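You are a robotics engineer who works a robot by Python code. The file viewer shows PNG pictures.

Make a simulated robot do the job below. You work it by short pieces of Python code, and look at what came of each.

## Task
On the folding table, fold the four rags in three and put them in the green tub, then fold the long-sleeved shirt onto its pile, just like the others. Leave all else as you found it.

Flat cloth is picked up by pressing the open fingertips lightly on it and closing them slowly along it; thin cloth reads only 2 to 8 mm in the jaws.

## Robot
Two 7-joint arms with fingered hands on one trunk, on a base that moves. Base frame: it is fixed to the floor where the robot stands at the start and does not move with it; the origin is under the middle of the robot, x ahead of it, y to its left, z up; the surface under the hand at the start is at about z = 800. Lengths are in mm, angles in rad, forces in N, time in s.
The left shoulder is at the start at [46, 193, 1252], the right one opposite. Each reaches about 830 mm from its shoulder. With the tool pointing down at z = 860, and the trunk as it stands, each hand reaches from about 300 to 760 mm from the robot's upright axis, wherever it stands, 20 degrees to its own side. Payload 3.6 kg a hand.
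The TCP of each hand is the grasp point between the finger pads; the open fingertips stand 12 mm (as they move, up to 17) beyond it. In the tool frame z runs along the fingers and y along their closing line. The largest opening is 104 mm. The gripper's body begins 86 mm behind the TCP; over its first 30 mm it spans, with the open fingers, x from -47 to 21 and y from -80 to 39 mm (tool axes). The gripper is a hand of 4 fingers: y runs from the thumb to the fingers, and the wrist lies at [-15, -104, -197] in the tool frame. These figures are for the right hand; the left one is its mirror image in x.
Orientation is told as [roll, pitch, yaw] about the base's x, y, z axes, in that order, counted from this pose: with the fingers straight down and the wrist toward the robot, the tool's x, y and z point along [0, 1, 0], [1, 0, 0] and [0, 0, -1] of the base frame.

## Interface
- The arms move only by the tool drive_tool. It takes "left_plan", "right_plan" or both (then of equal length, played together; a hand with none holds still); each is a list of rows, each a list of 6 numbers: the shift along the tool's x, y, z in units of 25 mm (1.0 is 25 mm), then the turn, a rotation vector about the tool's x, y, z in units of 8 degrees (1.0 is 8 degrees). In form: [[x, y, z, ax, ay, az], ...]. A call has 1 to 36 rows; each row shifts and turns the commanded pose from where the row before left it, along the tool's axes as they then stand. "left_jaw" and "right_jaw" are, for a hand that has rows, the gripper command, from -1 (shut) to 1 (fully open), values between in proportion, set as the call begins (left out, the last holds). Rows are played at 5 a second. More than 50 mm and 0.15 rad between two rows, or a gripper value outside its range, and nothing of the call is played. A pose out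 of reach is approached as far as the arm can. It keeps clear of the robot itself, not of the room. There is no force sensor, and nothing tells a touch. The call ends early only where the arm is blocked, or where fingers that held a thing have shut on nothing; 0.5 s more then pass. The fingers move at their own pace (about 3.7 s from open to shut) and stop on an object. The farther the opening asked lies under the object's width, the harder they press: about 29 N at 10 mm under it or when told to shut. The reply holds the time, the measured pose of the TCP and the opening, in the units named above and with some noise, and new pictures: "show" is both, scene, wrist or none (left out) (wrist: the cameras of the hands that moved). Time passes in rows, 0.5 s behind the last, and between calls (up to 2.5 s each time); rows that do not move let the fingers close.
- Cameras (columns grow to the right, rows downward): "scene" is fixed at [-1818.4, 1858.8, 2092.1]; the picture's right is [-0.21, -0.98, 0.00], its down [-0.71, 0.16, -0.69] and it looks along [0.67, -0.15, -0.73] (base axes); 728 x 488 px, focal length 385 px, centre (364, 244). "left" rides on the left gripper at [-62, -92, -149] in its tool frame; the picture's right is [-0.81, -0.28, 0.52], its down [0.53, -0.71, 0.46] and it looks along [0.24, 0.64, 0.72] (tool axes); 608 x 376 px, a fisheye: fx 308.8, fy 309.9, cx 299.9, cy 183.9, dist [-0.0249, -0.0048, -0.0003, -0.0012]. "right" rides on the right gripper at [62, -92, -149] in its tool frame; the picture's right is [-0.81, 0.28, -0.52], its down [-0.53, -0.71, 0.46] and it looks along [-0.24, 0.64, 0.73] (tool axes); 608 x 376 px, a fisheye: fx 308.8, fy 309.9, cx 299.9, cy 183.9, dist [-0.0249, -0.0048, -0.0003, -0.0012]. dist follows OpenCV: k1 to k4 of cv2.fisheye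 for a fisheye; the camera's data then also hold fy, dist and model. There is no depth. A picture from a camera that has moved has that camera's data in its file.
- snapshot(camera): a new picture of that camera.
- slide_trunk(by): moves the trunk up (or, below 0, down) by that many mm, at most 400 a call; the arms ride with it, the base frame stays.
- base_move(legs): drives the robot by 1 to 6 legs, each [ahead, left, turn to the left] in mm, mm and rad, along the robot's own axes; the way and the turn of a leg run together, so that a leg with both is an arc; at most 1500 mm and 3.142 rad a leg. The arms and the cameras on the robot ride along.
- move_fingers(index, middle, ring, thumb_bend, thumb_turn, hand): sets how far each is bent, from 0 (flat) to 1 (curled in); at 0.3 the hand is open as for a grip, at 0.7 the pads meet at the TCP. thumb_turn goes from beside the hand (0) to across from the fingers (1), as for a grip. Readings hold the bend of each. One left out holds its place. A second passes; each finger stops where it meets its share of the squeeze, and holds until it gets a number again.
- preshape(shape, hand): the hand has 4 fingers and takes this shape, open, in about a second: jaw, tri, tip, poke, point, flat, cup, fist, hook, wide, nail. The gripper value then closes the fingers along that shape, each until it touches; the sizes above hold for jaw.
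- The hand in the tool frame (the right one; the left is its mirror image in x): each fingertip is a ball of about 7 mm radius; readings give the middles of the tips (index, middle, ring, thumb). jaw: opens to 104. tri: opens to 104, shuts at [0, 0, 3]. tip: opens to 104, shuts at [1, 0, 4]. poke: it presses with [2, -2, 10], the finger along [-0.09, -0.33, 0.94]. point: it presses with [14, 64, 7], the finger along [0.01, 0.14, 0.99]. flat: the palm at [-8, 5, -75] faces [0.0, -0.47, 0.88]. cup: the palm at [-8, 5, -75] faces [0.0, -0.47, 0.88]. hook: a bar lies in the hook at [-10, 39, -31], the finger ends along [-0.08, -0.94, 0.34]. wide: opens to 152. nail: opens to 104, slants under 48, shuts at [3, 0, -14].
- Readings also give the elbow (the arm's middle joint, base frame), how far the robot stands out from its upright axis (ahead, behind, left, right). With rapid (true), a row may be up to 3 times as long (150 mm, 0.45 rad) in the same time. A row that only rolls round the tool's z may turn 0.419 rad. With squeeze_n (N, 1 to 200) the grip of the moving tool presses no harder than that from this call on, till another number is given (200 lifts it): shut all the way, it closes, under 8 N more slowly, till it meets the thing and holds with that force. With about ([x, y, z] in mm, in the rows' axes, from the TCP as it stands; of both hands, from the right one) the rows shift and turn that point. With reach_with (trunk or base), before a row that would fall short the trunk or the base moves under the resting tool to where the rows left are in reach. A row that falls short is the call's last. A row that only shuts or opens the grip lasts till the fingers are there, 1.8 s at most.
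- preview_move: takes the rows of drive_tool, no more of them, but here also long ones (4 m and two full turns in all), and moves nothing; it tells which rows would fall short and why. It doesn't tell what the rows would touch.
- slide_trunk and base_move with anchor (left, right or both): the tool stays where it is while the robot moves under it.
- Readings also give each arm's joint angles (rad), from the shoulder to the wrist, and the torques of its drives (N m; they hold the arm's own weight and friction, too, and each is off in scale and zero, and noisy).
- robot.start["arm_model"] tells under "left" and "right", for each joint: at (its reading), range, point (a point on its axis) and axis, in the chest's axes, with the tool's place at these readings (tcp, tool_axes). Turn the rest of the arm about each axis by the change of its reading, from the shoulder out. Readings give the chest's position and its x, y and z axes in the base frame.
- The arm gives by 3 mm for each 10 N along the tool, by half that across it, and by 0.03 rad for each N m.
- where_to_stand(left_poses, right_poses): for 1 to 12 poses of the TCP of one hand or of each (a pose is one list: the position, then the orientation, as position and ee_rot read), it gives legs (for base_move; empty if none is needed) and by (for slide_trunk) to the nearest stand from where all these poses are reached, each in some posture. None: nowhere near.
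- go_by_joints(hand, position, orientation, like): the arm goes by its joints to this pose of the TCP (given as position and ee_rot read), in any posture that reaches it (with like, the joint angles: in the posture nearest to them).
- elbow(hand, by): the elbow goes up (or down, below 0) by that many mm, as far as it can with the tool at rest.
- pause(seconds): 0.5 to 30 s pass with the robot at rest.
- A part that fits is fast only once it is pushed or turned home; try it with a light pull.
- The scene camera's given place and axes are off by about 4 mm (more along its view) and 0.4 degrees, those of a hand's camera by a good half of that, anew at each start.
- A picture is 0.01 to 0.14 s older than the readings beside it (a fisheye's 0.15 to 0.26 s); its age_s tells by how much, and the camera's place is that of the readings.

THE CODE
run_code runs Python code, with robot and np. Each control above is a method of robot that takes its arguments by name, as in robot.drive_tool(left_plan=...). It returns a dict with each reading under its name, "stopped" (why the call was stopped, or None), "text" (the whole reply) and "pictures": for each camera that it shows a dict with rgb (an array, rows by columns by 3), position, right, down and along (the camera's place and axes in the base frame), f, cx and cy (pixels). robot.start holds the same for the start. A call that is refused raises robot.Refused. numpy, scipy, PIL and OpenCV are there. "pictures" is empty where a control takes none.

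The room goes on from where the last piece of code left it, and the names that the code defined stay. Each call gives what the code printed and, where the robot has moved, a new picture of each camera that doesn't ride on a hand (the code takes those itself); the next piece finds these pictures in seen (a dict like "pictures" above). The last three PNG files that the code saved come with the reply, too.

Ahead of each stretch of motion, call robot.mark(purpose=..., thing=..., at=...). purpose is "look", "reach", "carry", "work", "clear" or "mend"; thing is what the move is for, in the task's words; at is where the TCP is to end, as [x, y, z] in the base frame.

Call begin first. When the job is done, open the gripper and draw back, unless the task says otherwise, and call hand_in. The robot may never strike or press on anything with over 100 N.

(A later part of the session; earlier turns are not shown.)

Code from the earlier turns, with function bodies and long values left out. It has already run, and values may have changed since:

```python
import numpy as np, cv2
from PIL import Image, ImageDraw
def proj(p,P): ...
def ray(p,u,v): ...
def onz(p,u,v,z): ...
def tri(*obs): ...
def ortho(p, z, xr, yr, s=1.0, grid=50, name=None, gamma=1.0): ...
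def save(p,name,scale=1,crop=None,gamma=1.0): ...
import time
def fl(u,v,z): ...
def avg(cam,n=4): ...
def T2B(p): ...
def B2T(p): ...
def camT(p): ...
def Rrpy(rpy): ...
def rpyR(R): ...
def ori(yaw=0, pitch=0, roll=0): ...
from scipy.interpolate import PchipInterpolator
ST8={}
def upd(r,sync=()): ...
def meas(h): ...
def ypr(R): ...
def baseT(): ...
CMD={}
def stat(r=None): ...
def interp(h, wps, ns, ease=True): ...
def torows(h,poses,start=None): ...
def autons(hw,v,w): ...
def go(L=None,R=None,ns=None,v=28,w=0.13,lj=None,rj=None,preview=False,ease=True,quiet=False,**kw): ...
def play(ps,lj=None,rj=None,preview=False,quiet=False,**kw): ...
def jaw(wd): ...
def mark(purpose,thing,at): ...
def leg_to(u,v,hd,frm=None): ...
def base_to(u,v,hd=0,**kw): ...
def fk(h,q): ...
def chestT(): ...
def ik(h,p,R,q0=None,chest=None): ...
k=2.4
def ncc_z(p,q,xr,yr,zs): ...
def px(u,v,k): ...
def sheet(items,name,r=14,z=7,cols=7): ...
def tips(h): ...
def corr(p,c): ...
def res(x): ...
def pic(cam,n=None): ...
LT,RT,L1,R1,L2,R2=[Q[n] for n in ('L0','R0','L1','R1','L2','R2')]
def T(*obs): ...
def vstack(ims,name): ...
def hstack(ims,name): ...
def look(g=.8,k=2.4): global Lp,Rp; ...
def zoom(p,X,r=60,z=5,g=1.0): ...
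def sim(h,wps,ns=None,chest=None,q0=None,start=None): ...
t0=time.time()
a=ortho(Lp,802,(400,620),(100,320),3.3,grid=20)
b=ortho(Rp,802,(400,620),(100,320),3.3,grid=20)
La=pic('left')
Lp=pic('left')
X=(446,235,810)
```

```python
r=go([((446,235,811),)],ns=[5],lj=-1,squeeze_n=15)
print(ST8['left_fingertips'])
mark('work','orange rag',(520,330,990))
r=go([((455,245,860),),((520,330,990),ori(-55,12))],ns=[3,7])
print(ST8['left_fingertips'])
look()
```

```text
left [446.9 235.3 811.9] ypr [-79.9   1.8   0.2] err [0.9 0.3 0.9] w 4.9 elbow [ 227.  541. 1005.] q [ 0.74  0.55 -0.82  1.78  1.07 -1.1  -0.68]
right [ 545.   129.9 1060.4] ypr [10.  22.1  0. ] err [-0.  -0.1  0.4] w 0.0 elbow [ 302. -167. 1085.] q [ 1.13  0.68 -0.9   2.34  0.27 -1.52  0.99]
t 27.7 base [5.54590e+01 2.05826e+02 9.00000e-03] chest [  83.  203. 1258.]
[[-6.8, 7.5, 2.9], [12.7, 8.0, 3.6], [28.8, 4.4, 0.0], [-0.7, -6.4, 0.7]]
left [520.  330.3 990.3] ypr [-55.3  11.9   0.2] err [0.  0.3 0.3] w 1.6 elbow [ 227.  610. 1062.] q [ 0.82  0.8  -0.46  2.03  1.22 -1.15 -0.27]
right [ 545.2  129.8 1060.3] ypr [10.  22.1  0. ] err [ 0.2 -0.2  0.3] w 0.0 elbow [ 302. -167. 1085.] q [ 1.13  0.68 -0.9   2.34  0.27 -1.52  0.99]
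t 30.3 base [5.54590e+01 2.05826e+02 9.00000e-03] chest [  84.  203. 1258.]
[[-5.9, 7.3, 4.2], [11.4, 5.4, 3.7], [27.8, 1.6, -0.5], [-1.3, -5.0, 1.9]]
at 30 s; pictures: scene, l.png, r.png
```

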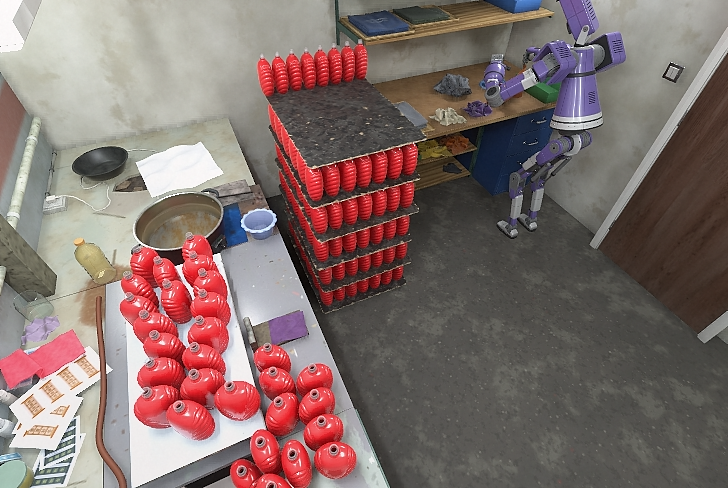

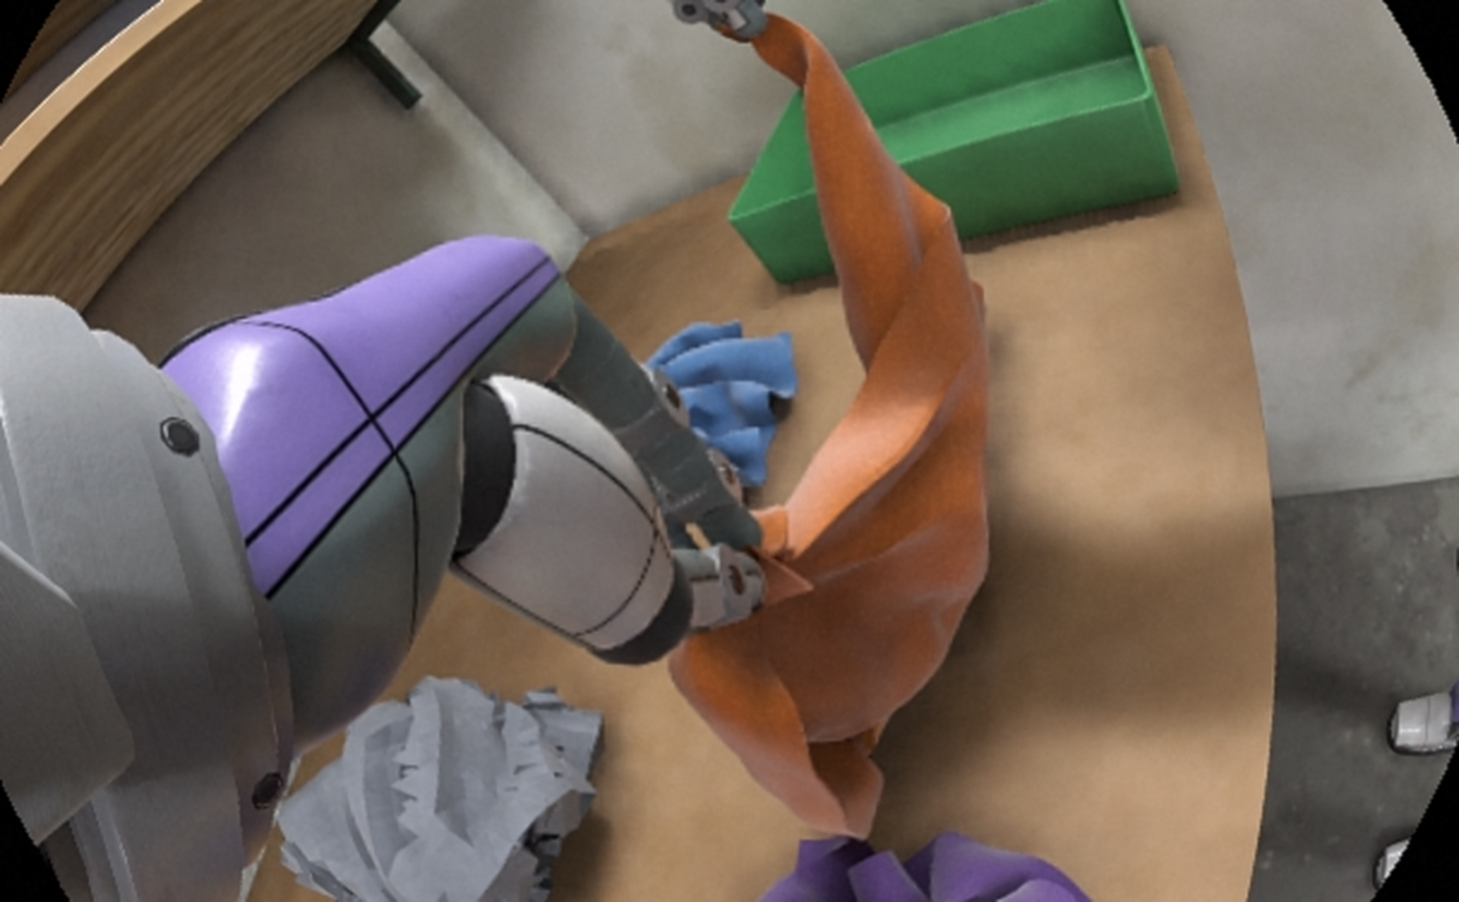

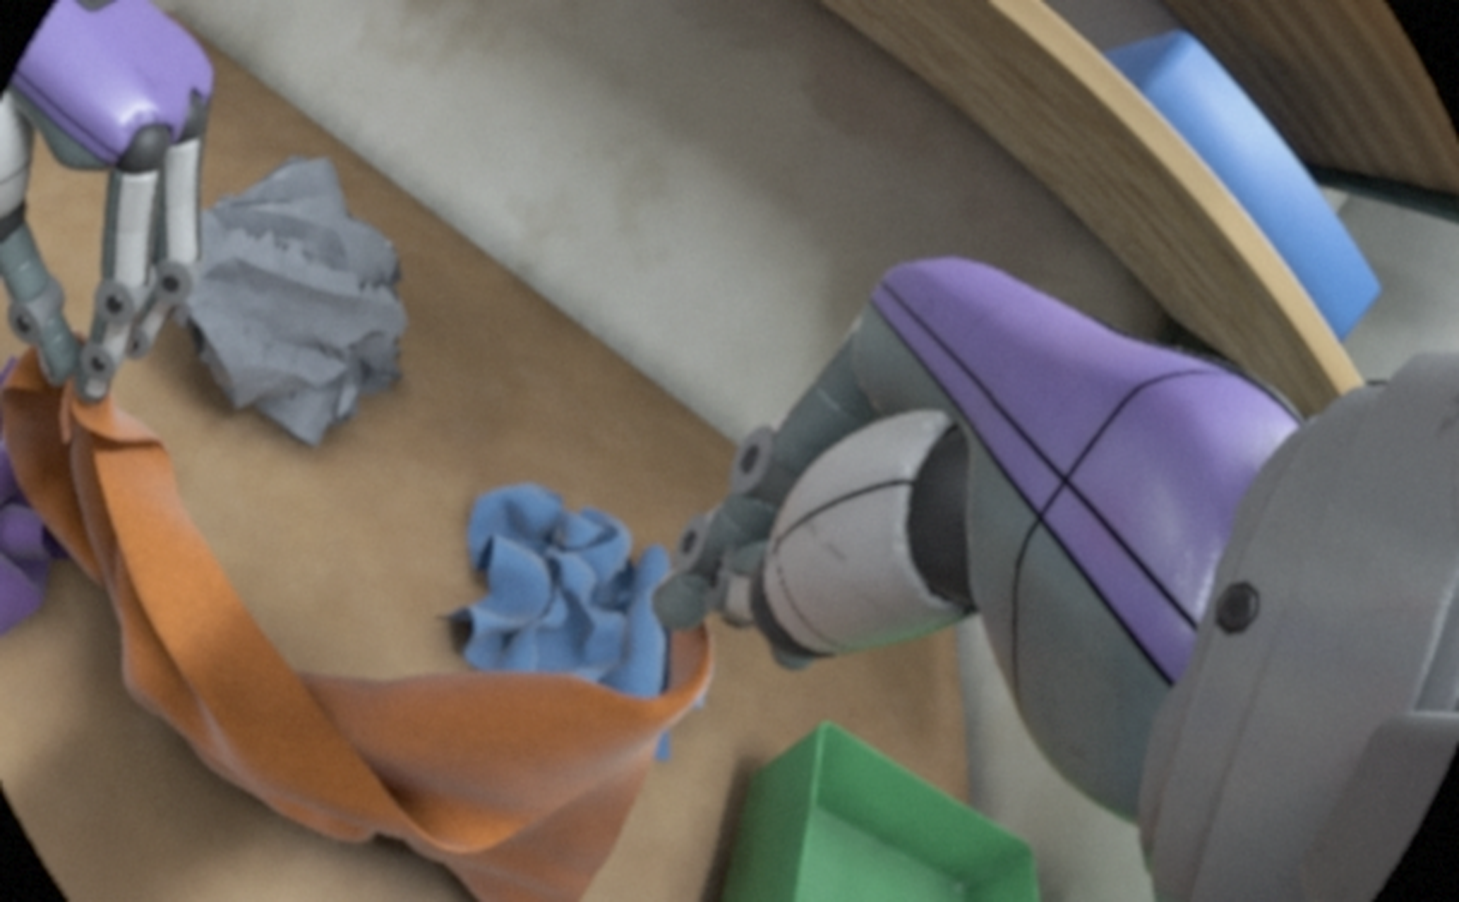

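```python
def dens(pts,k,n=200):
    p=np.array([px(u,v,k) for u,v in pts]); s=np.r_[0,np.cumsum(np.linalg.norm(np.diff(p,axis=0),axis=1))]
    return PchipInterpolator(s,p)(np.linspace(0,s[-1],n))
def curve3d(pa,A_,pb,B_,k=2.4):
    b=dens(B_,k); out=[]
    for u,v in A_:
        a=px(u,v,k); c=[tri((pa,*a),(pb,*q)) for q in b]; i=int(np.argmin([x[1][0] for x in c])); out.append(c[i][0]); print((u,v),c[i],(b[i]*k).round())
    out=np.array(out); print('len',np.linalg.norm(np.diff(out,axis=0),axis=1).sum()); return out
e=curve3d(Lp,[(790,555),(850,505),(900,465),(935,400),(950,300),(948,208),(885,150),(850,90),(810,35),(775,14)],Rp,[(95,440),(110,530),(165,640),(260,720),(400,820),(470,850),(530,830),(600,770),(690,705),(714,660),(705,625)])
print(np.linalg.norm(e[0]-CMD['left'][0]),np.linalg.norm(e[-1]-CMD['right'][0]))
```

```text
(790, 555) (array([518.9, 314.3, 967.4]), [0.3, 0.3]) [ 94. 439.]
(850, 505) (array([508.6, 294.1, 960.5]), [0.1, 0.1]) [104. 505.]
(900, 465) (array([676.3,  66.6, 673.6]), [0.0, 0.0]) [510. 839.]
(935, 400) (array([525.4, 201.4, 897.1]), [0.0, 0.0]) [294. 747.]
(950, 300) (array([512.9, 170.4, 923.7]), [0.9, 0.9]) [359. 795.]
(948, 208) (array([490.7, 176.1, 971.8]), [0.0, 0.0]) [340. 782.]
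(885, 150) (array([ 468. ,  246.9, 1038.2]), [0.1, 0.1]) [103. 501.]
(850, 90) (array([ 526.7,  119.6, 1006.5]), [0.1, 0.1]) [607. 764.]
(810, 35) (array([ 530. ,  115.6, 1035.2]), [0.1, 0.1]) [678. 716.]
(775, 14) (array([ 537. ,  117.8, 1050.9]), [0.1, 0.1]) [713. 661.]
len 1113.8168502960493
27.54015250502438 17.194475857088474
at 30 s; pictures: none, as the robot has not moved
```

```python
for z,u in ((1130,590),(1170,600),(1200,610)):
    sim('left',[((u,350,z),ori(-45,30))]); sim('right',[((u,70,z),ori(10,35))])
# shelf front edge from the pictures
Rs=Rp
for z in (1230,1250,1270,1290):
    print(z,[onz(Rp,*px(u,v,k),z)[:2].round() for u,v in [(990,0),(1200,200),(1340,395)]],[onz(Lp,*px(u,v,k),z)[:2].round() for u,v in [(0,187),(100,85),(213,0)]],[onz(L1,*px(u,v,2),z)[:2].round() for u,v in [(0,215),(70,100),(158,0)]])
```

```text
left maxerr 0.0 q [ 0.97  0.77 -0.28  1.98  1.28 -1.07 -0.16] elbow [ 258.  607. 1083.] v range 607.0 613.0 zmin 1061.0 wrist [ 503.  458. 1227.]
right maxerr 0.0 q [ 1.14  0.88 -0.75  2.32  0.3  -1.25  0.96] elbow [ 275. -216. 1117.] v range -216.0 -177.0 zmin 1088.0 wrist [ 448.   30. 1215.]
left maxerr 0.0 q [ 1.11  0.75 -0.3   1.93  1.3  -1.15 -0.13] elbow [ 283.  602. 1103.] v range 602.0 613.0 zmin 1061.0 wrist [ 513.  458. 1267.]
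right maxerr 0.0 q [ 1.25  0.84 -0.71  2.28  0.41 -1.32  0.9 ] elbow [ 296. -207. 1132.] v range -207.0 -173.0 zmin 1088.0 wrist [ 458.   30. 1255.]
left maxerr 0.0 q [ 1.22  0.72 -0.32  1.87  1.31 -1.21 -0.12] elbow [ 302.  596. 1120.] v range 596.0 613.0 zmin 1061.0 wrist [ 523.  458. 1297.]
right maxerr 0.0 q [ 1.33  0.8  -0.69  2.23  0.48 -1.36  0.85] elbow [ 312. -199. 1145.] v range -199.0 -171.0 zmin 1088.0 wrist [ 468.   30. 1285.]
1230 [array([646., 166.]), array([643.,  69.]), array([647., -37.])] [array([687., 332.]), array([689., 273.]), array([698., 200.])] [array([650., 870.]), array([703., 807.]), array([787., 756.])]
1250 [array([723., 165.]), array([718.,  39.]), array([ 723., -100.])] [array([737., 321.]), array([739., 251.]), array([750., 166.])] [array([739., 958.]), array([807., 877.]), array([917., 810.])]
1270 [array([799., 165.]), array([794.,   9.]), array([ 800., -163.])] [array([787., 310.]), array([789., 230.]), array([802., 133.])] [array([ 828., 1046.]), array([911., 946.]), array([1046.,  865.])]
1290 [array([876., 165.]), array([869., -21.]), array([ 877., -226.])] [array([837., 299.]), array([840., 209.]), array([853.,  99.])] [array([ 916., 1134.]), array([1015., 1016.]), array([1175.,  919.])]
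at 30 s; pictures: none, as the robot has not moved
```

```python
mark('work','orange rag',(590,345,1150))
r=go([((590,345,1150),ori(-50,20))],[((590,75,1150),ori(20,28))],ns=[8])
look()
save(pic('scene'),'s.png',7,(430,20,600,130))
```

```text
left [ 589.9  344.7 1150.1] ypr [-49.9  20.1   0.2] err [-0.1 -0.3  0.1] w 1.6 elbow [ 299.  596. 1118.] q [ 1.21  0.73 -0.39  1.86  1.34 -1.31 -0.17]
right [ 589.9   74.6 1150.6] ypr [19.9 28.2  0.2] err [-0.1 -0.4  0.6] w 0.0 elbow [ 284. -222. 1144.] q [ 1.25  0.91 -0.7   2.23  0.68 -1.18  0.74]
t 32.5 base [5.54590e+01 2.05826e+02 9.00000e-03] chest [  83.  203. 1259.]
at 34 s; pictures: scene, l.png, r.png, s.png
```

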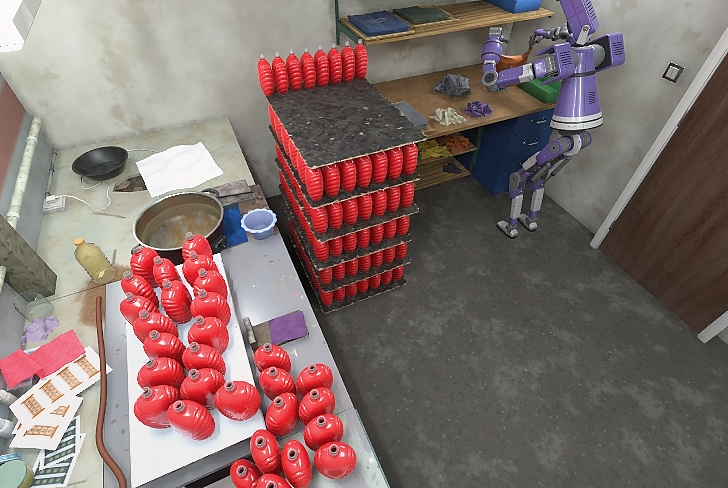

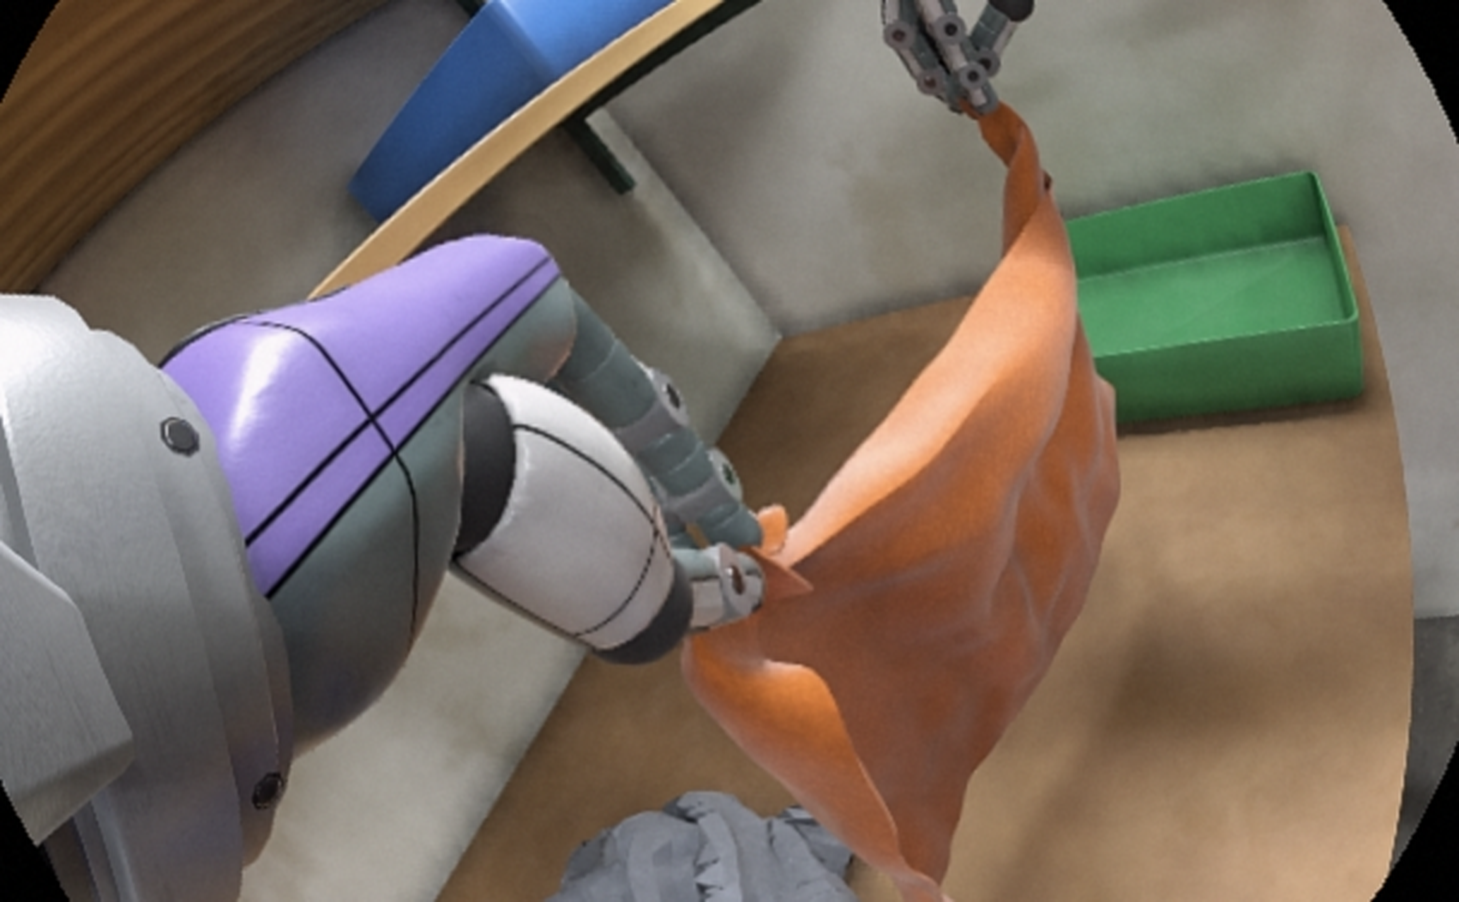

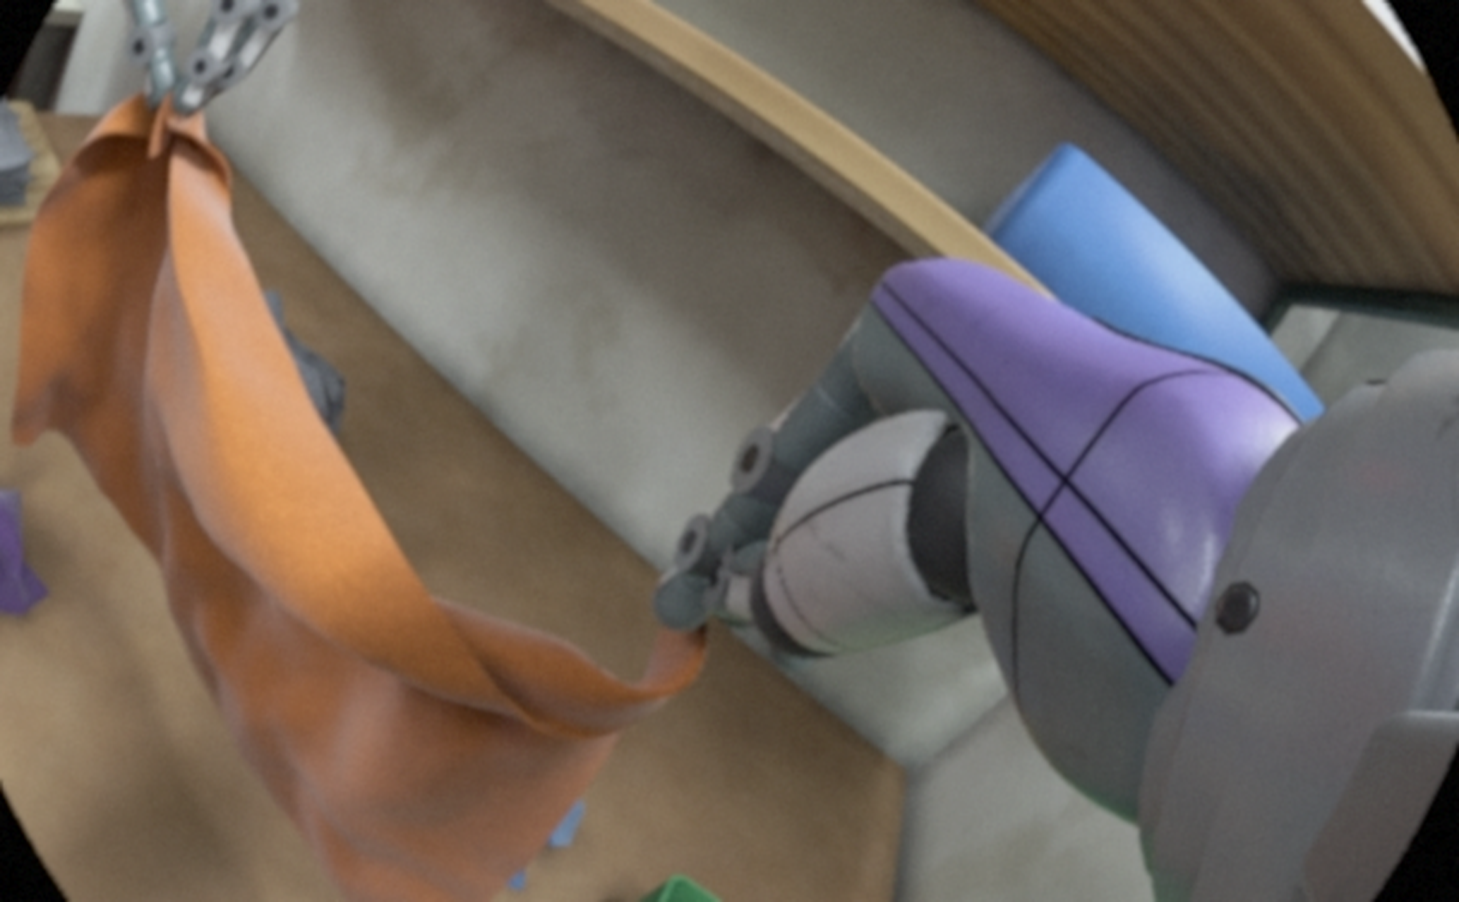

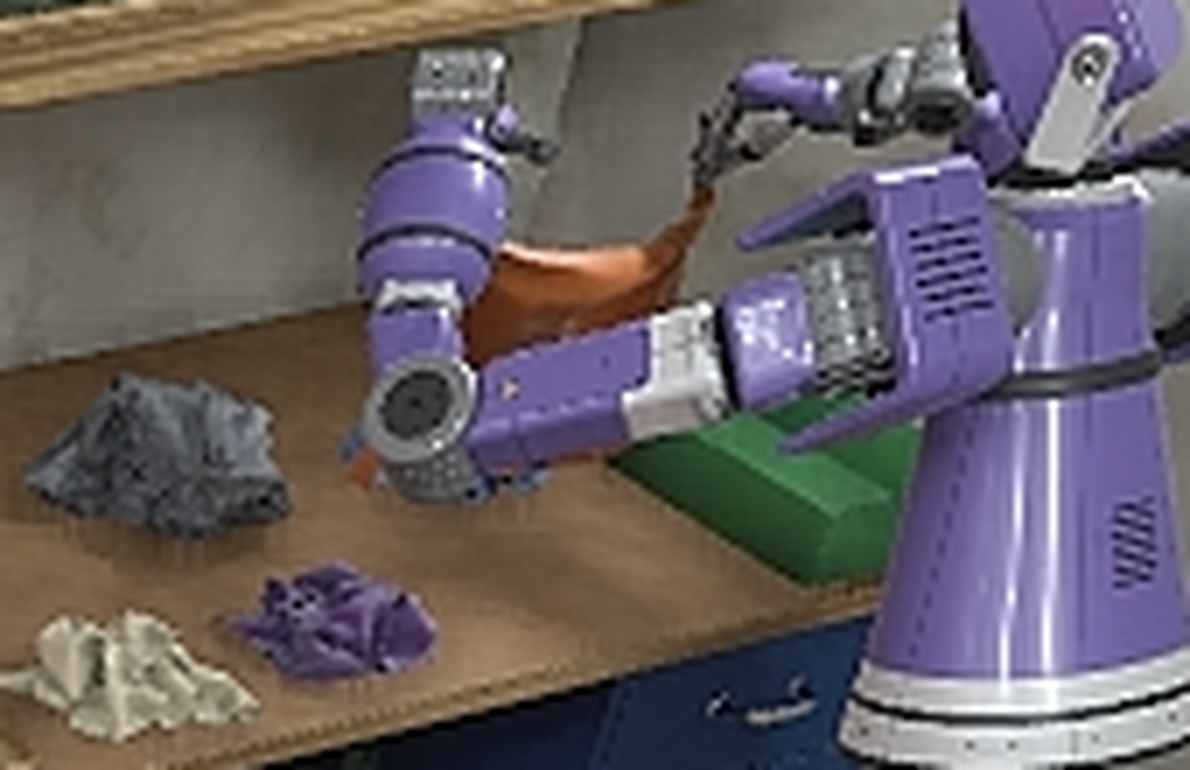

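```python
def plane(p,O,ex,ey,xr,yr,s=1.0,grid=50,gamma=1.0):
    # picture right = ex (from xr[0] to xr[1]), picture up = ey
    W=int(abs(xr[1]-xr[0])*s); H=int((yr[1]-yr[0])*s); sg=np.sign(xr[1]-xr[0])
    X=xr[0]+sg*(np.arange(W)+.5)/s; Y=yr[1]-(np.arange(H)+.5)/s
    Pp=np.array(O,float)+X[None,:,None]*np.array(ex)+Y[:,None,None]*np.array(ey)
    uv=proj(p,Pp).astype(np.float32); im=cv2.remap(p['rgb'],uv[...,0],uv[...,1],cv2.INTER_CUBIC)
    I=Image.fromarray((255*(im/255.)**gamma).astype(np.uint8)); D=ImageDraw.Draw(I,'RGBA')
    for x in range(int(np.ceil(min(xr)/grid)*grid),int(max(xr))+1,grid):
        u=abs(x-xr[0])*s; D.line([(u,0),(u,H)],fill=(255,255,255,80)); D.text((u+2,2),str(x),fill=(0,255,255,255))
    for y in range(int(np.ceil(yr[0]/grid)*grid),int(yr[1])+1,grid):
        v=(yr[1]-y)*s; D.line([(0,v),(W,v)],fill=(255,255,255,80)); D.text((2,v-11),str(y),fill=(255,255,0,255))
    return I
def front(p,u,vr,zr,s=1.5,**kw): return plane(p,(u,0,0),(0,1,0),(0,0,1),(vr[1],vr[0]),zr,s,**kw)
Sp=pic('scene',4)
hstack([front(Lp,590,(-20,450),(760,1200)),front(Rp,590,(-20,450),(760,1200))],'a.png')
print(tri((Rp,*px(18,440,k)),(Sp,*(px(358,478,7)+[430,20]))))
print(T((Rp,18,440,k),(Lp,945,902,k)))
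front(Sp,590,(-20,450),(760,1200)).save('b.png')
```

```text
(array([592.4, 429. , 913.1]), [14.9, 14.9])
(array([578.8, 385.3, 948. ]), [15.1, 15.1])
at 34 s; pictures: a.png, b.png
```

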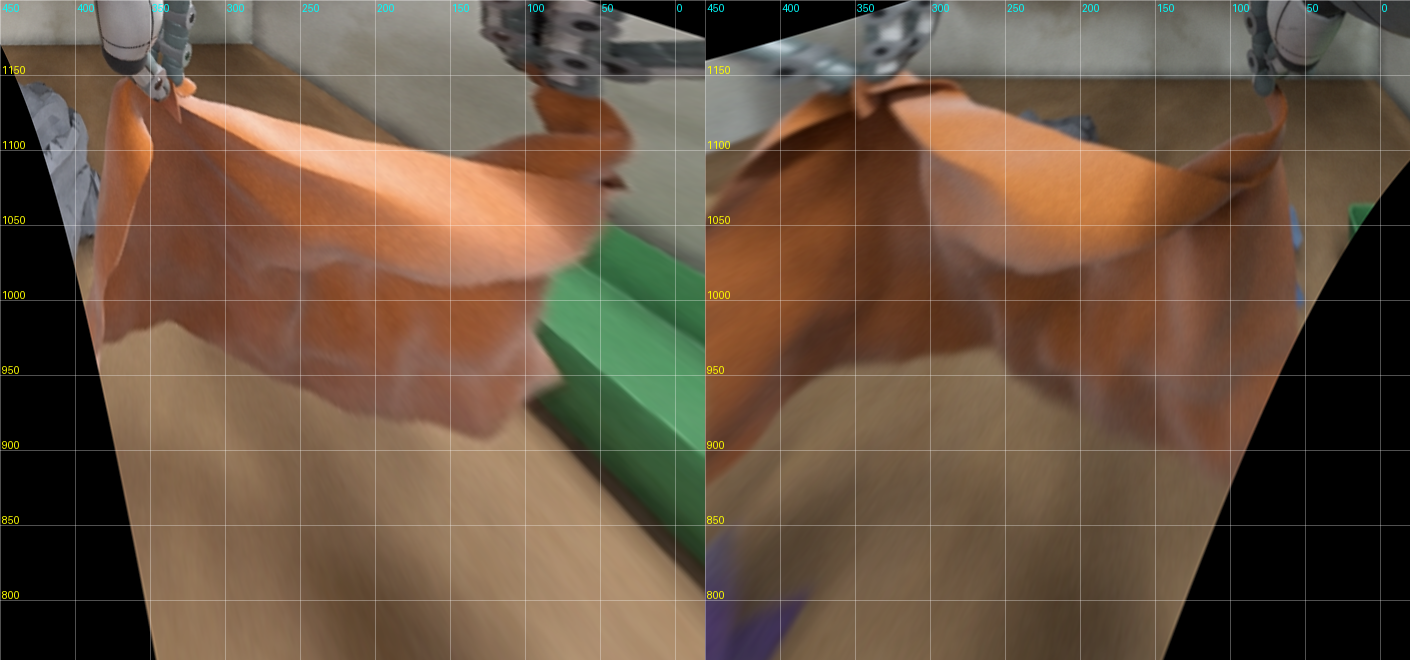

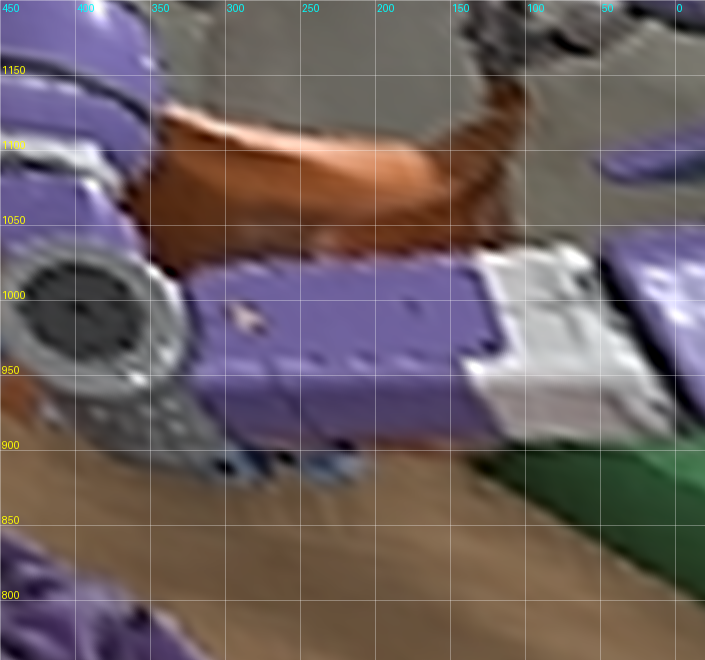

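```python
mark('work','orange rag',(590,400,1130))
r=go([((590,400,1130),ori(-50,15))],[((590,75,1130),ori(15,20))],ns=[4])
look()
hstack([front(Lp,590,(0,470),(760,1200)),front(Rp,590,(0,470),(760,1200))],'a.png')
```

```text
left [ 589.5  399.7 1129.5] ypr [-49.9  15.3   0. ] err [-0.5 -0.3 -0.5] w 1.4 elbow [ 284.  615. 1125.] q [ 1.18  0.81 -0.36  1.77  1.42 -1.36 -0.3 ]
right [ 590.2   74.9 1129.6] ypr [15.1 20.1  0. ] err [ 0.2 -0.1 -0.4] w 0.0 elbow [ 305. -204. 1144.] q [ 1.31  0.83 -0.75  2.17  0.7  -1.37  0.77]
t 35.3 base [5.55570e+01 2.05807e+02 9.00000e-03] chest [  83.  203. 1259.]
at 35 s; pictures: scene, l.png, r.png, a.png
```

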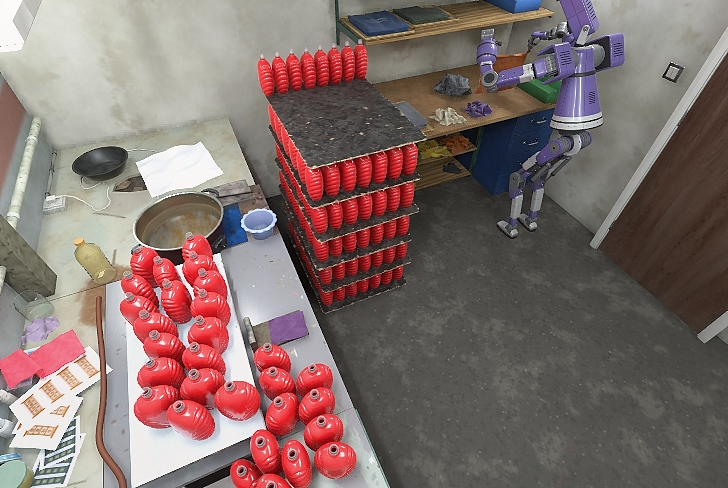

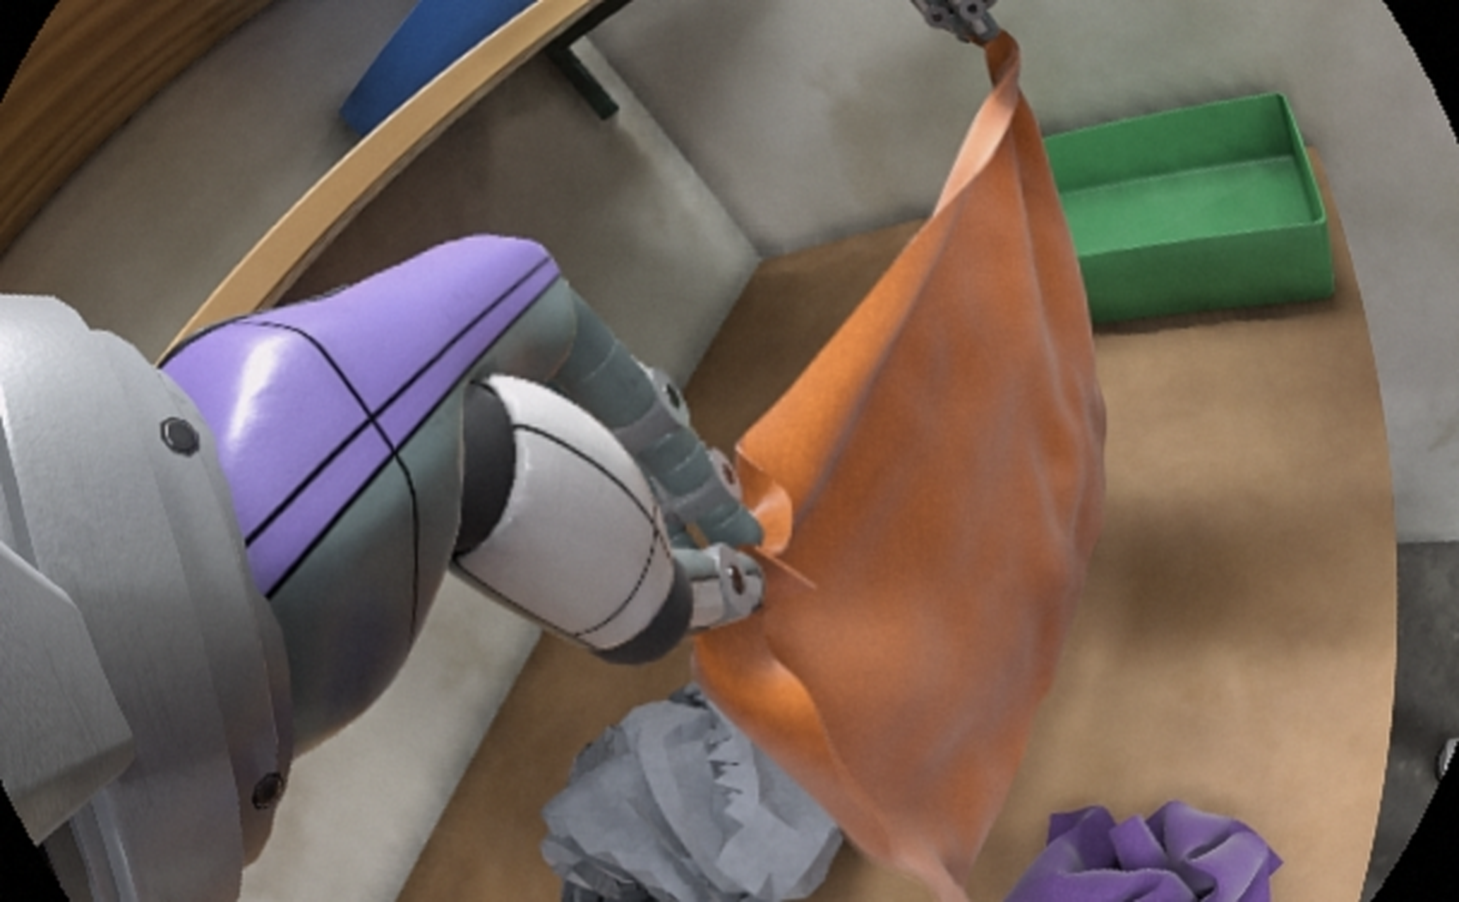

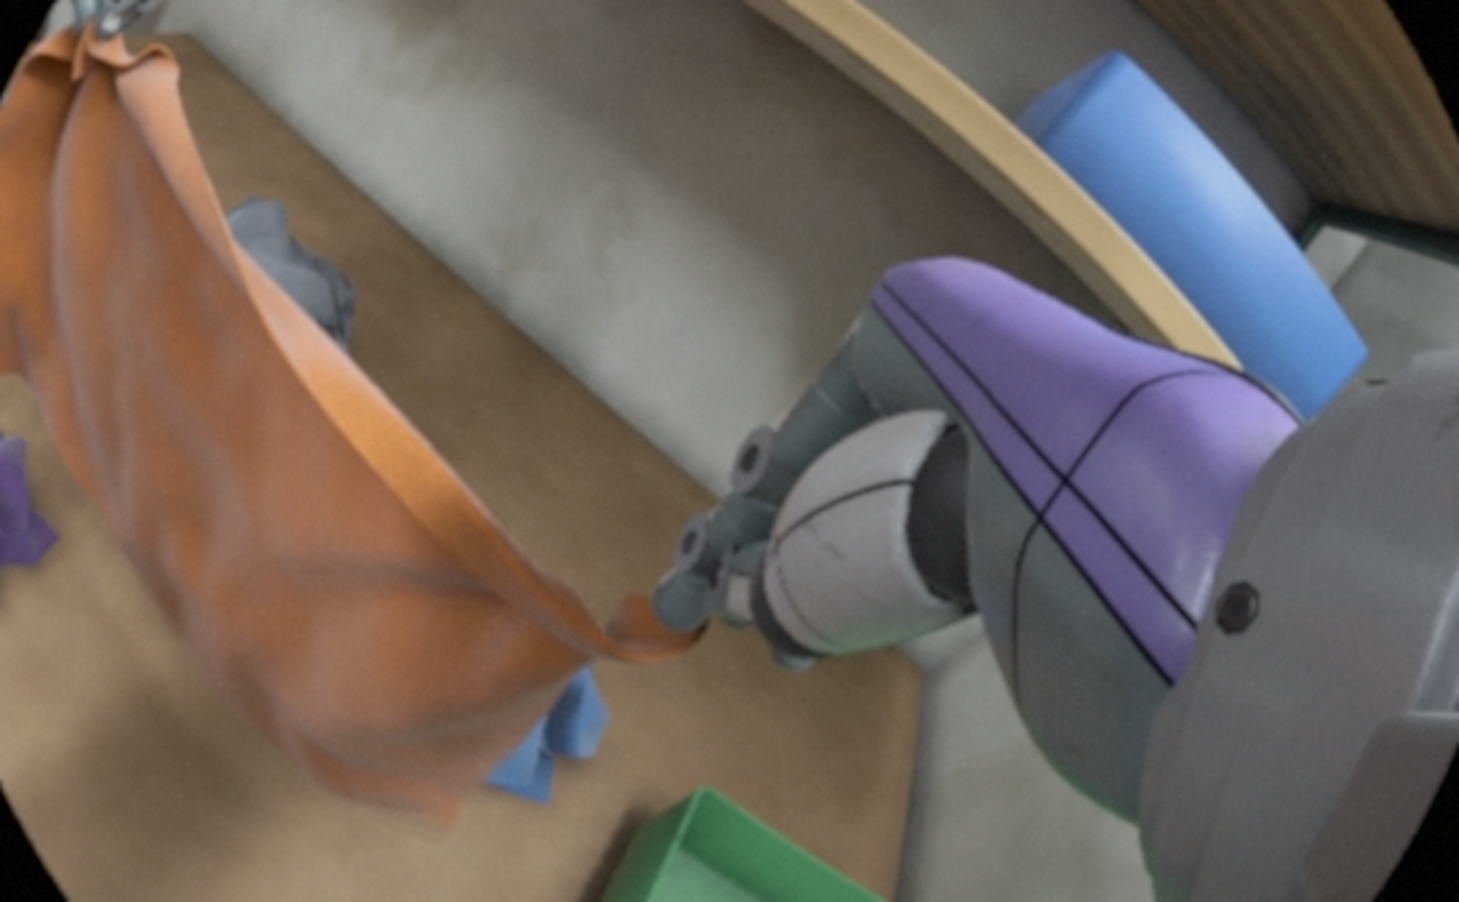

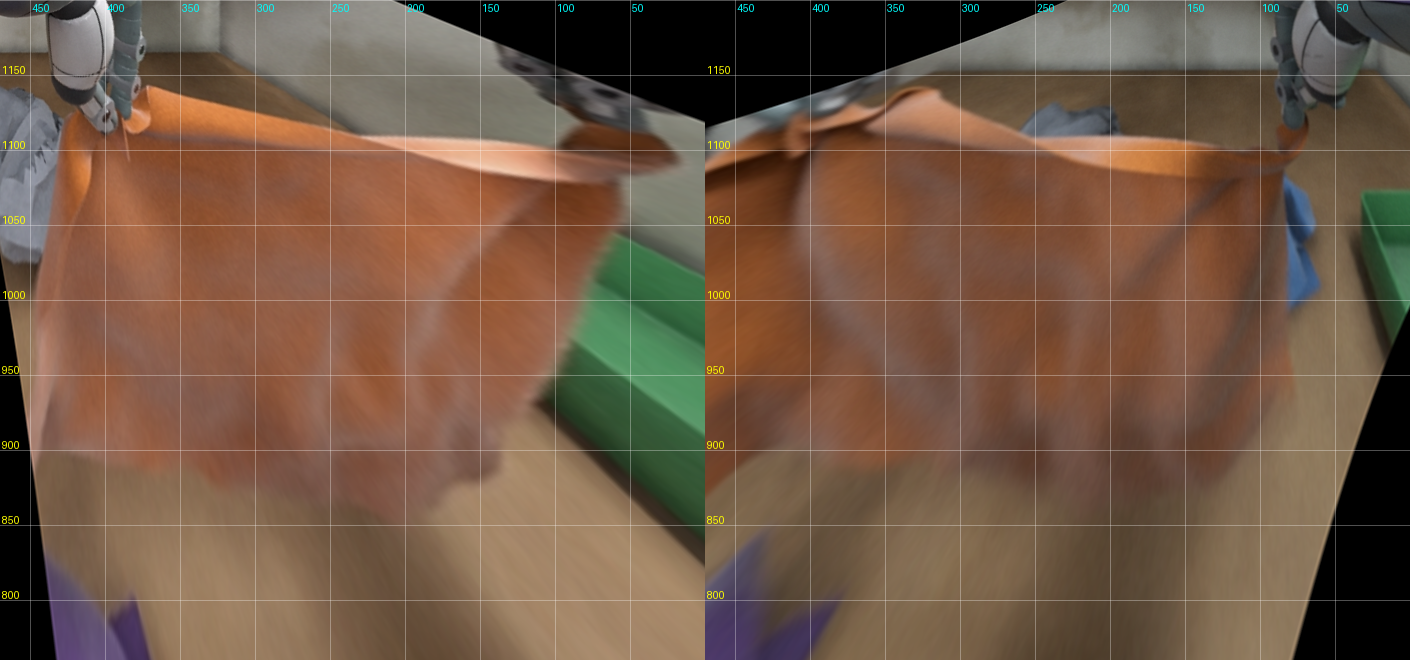

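```python
vl,vr=352,27
prof=[(665,1090),(625,1058),(535,1015),(455,925),(414,835),(410,818)]
Lw=[((u,vl,z),ori(y,p)) for (u,z),y,p in zip(prof,(-50,-52,-60,-70,-80,-80),(12,10,6,3,2,2))]
Rw=[((u,vr,z),ori(y,p)) for (u,z),y,p in zip(prof,(5,5,0,-5,-5,-5),(15,12,8,4,2,2))]
ns=[4,2,4,4,4,2]
sim('left',Lw,ns); sim('right',Rw,ns); go(Lw,Rw,ns=ns,preview=True);
```

```text
left maxerr 0.0 q [ 0.54  0.86 -0.63  1.91  1.32 -1.05 -0.9 ] elbow [ 165.  622. 1046.] v range 554.0 631.0 zmin 1046.0 wrist [411. 430. 969.]
right maxerr 0.0 q [ 0.58  0.97 -1.07  2.26 -0.03 -1.29  1.38] elbow [ 168. -232. 1064.] v range -237.0 -185.0 zmin 1064.0 wrist [332.  19. 969.]
20 rows: every row is in reach
left fingertips at the last pose, as now bent (base frame): [[331.0, 417.0, 814.0], [346.0, 424.0, 814.0], [361.0, 434.0, 818.0], [331.0, 430.0, 815.0]]
right fingertips at the last pose, as now bent (base frame): [[390.0, 112.0, 817.0], [404.0, 95.0, 813.0], [399.0, 80.0, 817.0], [403.0, 104.0, 818.0]]
at 38 s; pictures: scene
```

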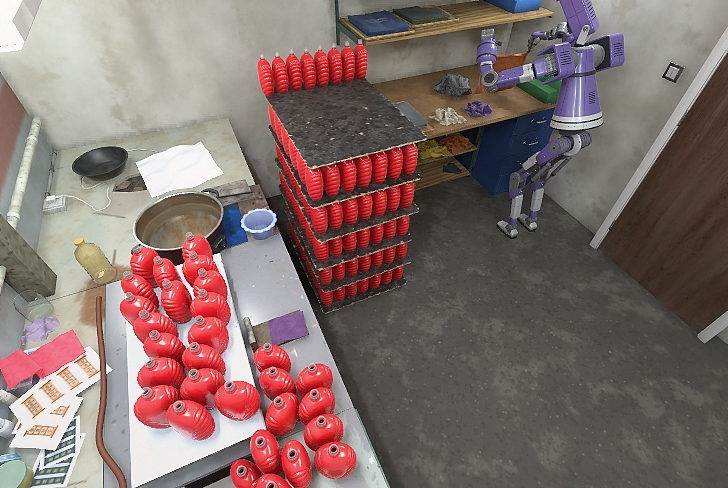

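```python
mark('work','orange rag',(590,75,1130))
r=upd(robot.elbow(hand='right',by=-80)); stat(r); print(ST8['stands out'])
sim('right',Rw,ns)
```

```text
left [ 589.5  399.3 1129.9] ypr [-49.9  15.3   0.1] err [-0.5 -0.7 -0.1] w 1.4 elbow [ 284.  615. 1124.] q [ 1.19  0.81 -0.36  1.78  1.42 -1.37 -0.3 ]
right [ 590.    75.1 1129.9] ypr [15.1 20.1  0. ] err [ 0.   0.1 -0.1] w 0.0 elbow [ 311. -133. 1065.] q [ 1.08  0.52 -0.37  2.18  0.55 -1.6   0.46]
t 38.8 base [5.54590e+01 2.05826e+02 9.00000e-03] chest [  84.  202. 1258.]
[580.0, 260.0, 490.0, 410.0]
right maxerr 0.0 q [ 0.15  0.66 -0.5   2.26 -0.07 -1.27  0.91] elbow [  83. -171.  997.] v range -174.0 -125.0 zmin 997.0 wrist [332.  19. 969.]
at 39 s; pictures: scene
```

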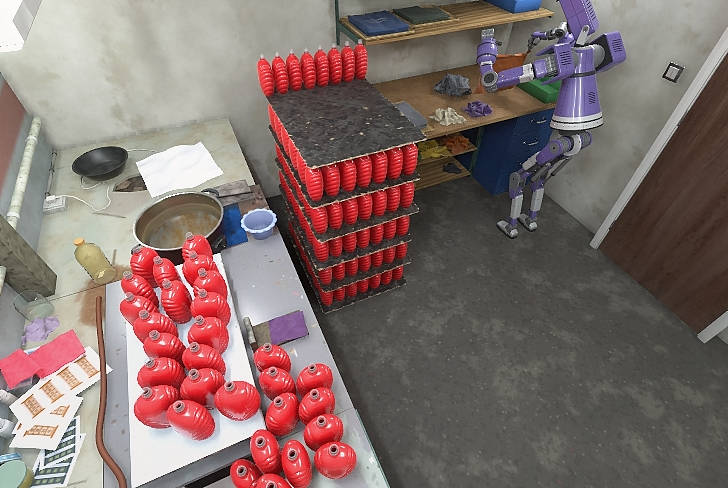

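```python
mark('work','orange rag',(410,352,818))
r=go(Lw,Rw,ns=ns)
look()
hstack([ortho(Lp,802,(370,720),(-30,450),1.5),ortho(Rp,802,(370,720),(-30,450),1.5)],'a.png')
```

```text
left [410.1 351.5 818.3] ypr [-79.9   2.1   0.2] err [ 0.1 -0.5  0.3] w 1.1 elbow [ 165.  622. 1044.] q [ 0.54  0.86 -0.63  1.92  1.31 -1.05 -0.89]
right [409.8  27.1 818. ] ypr [-4.9  2.2  0.1] err [-0.2  0.1 -0. ] w 0.0 elbow [  79. -169.  996.] q [ 0.13  0.65 -0.49  2.26 -0.07 -1.26  0.89]
t 43.3 base [5.54590e+01 2.05826e+02 9.00000e-03] chest [  83.  203. 1258.]
at 43 s; pictures: scene, l.png, r.png, a.png
```

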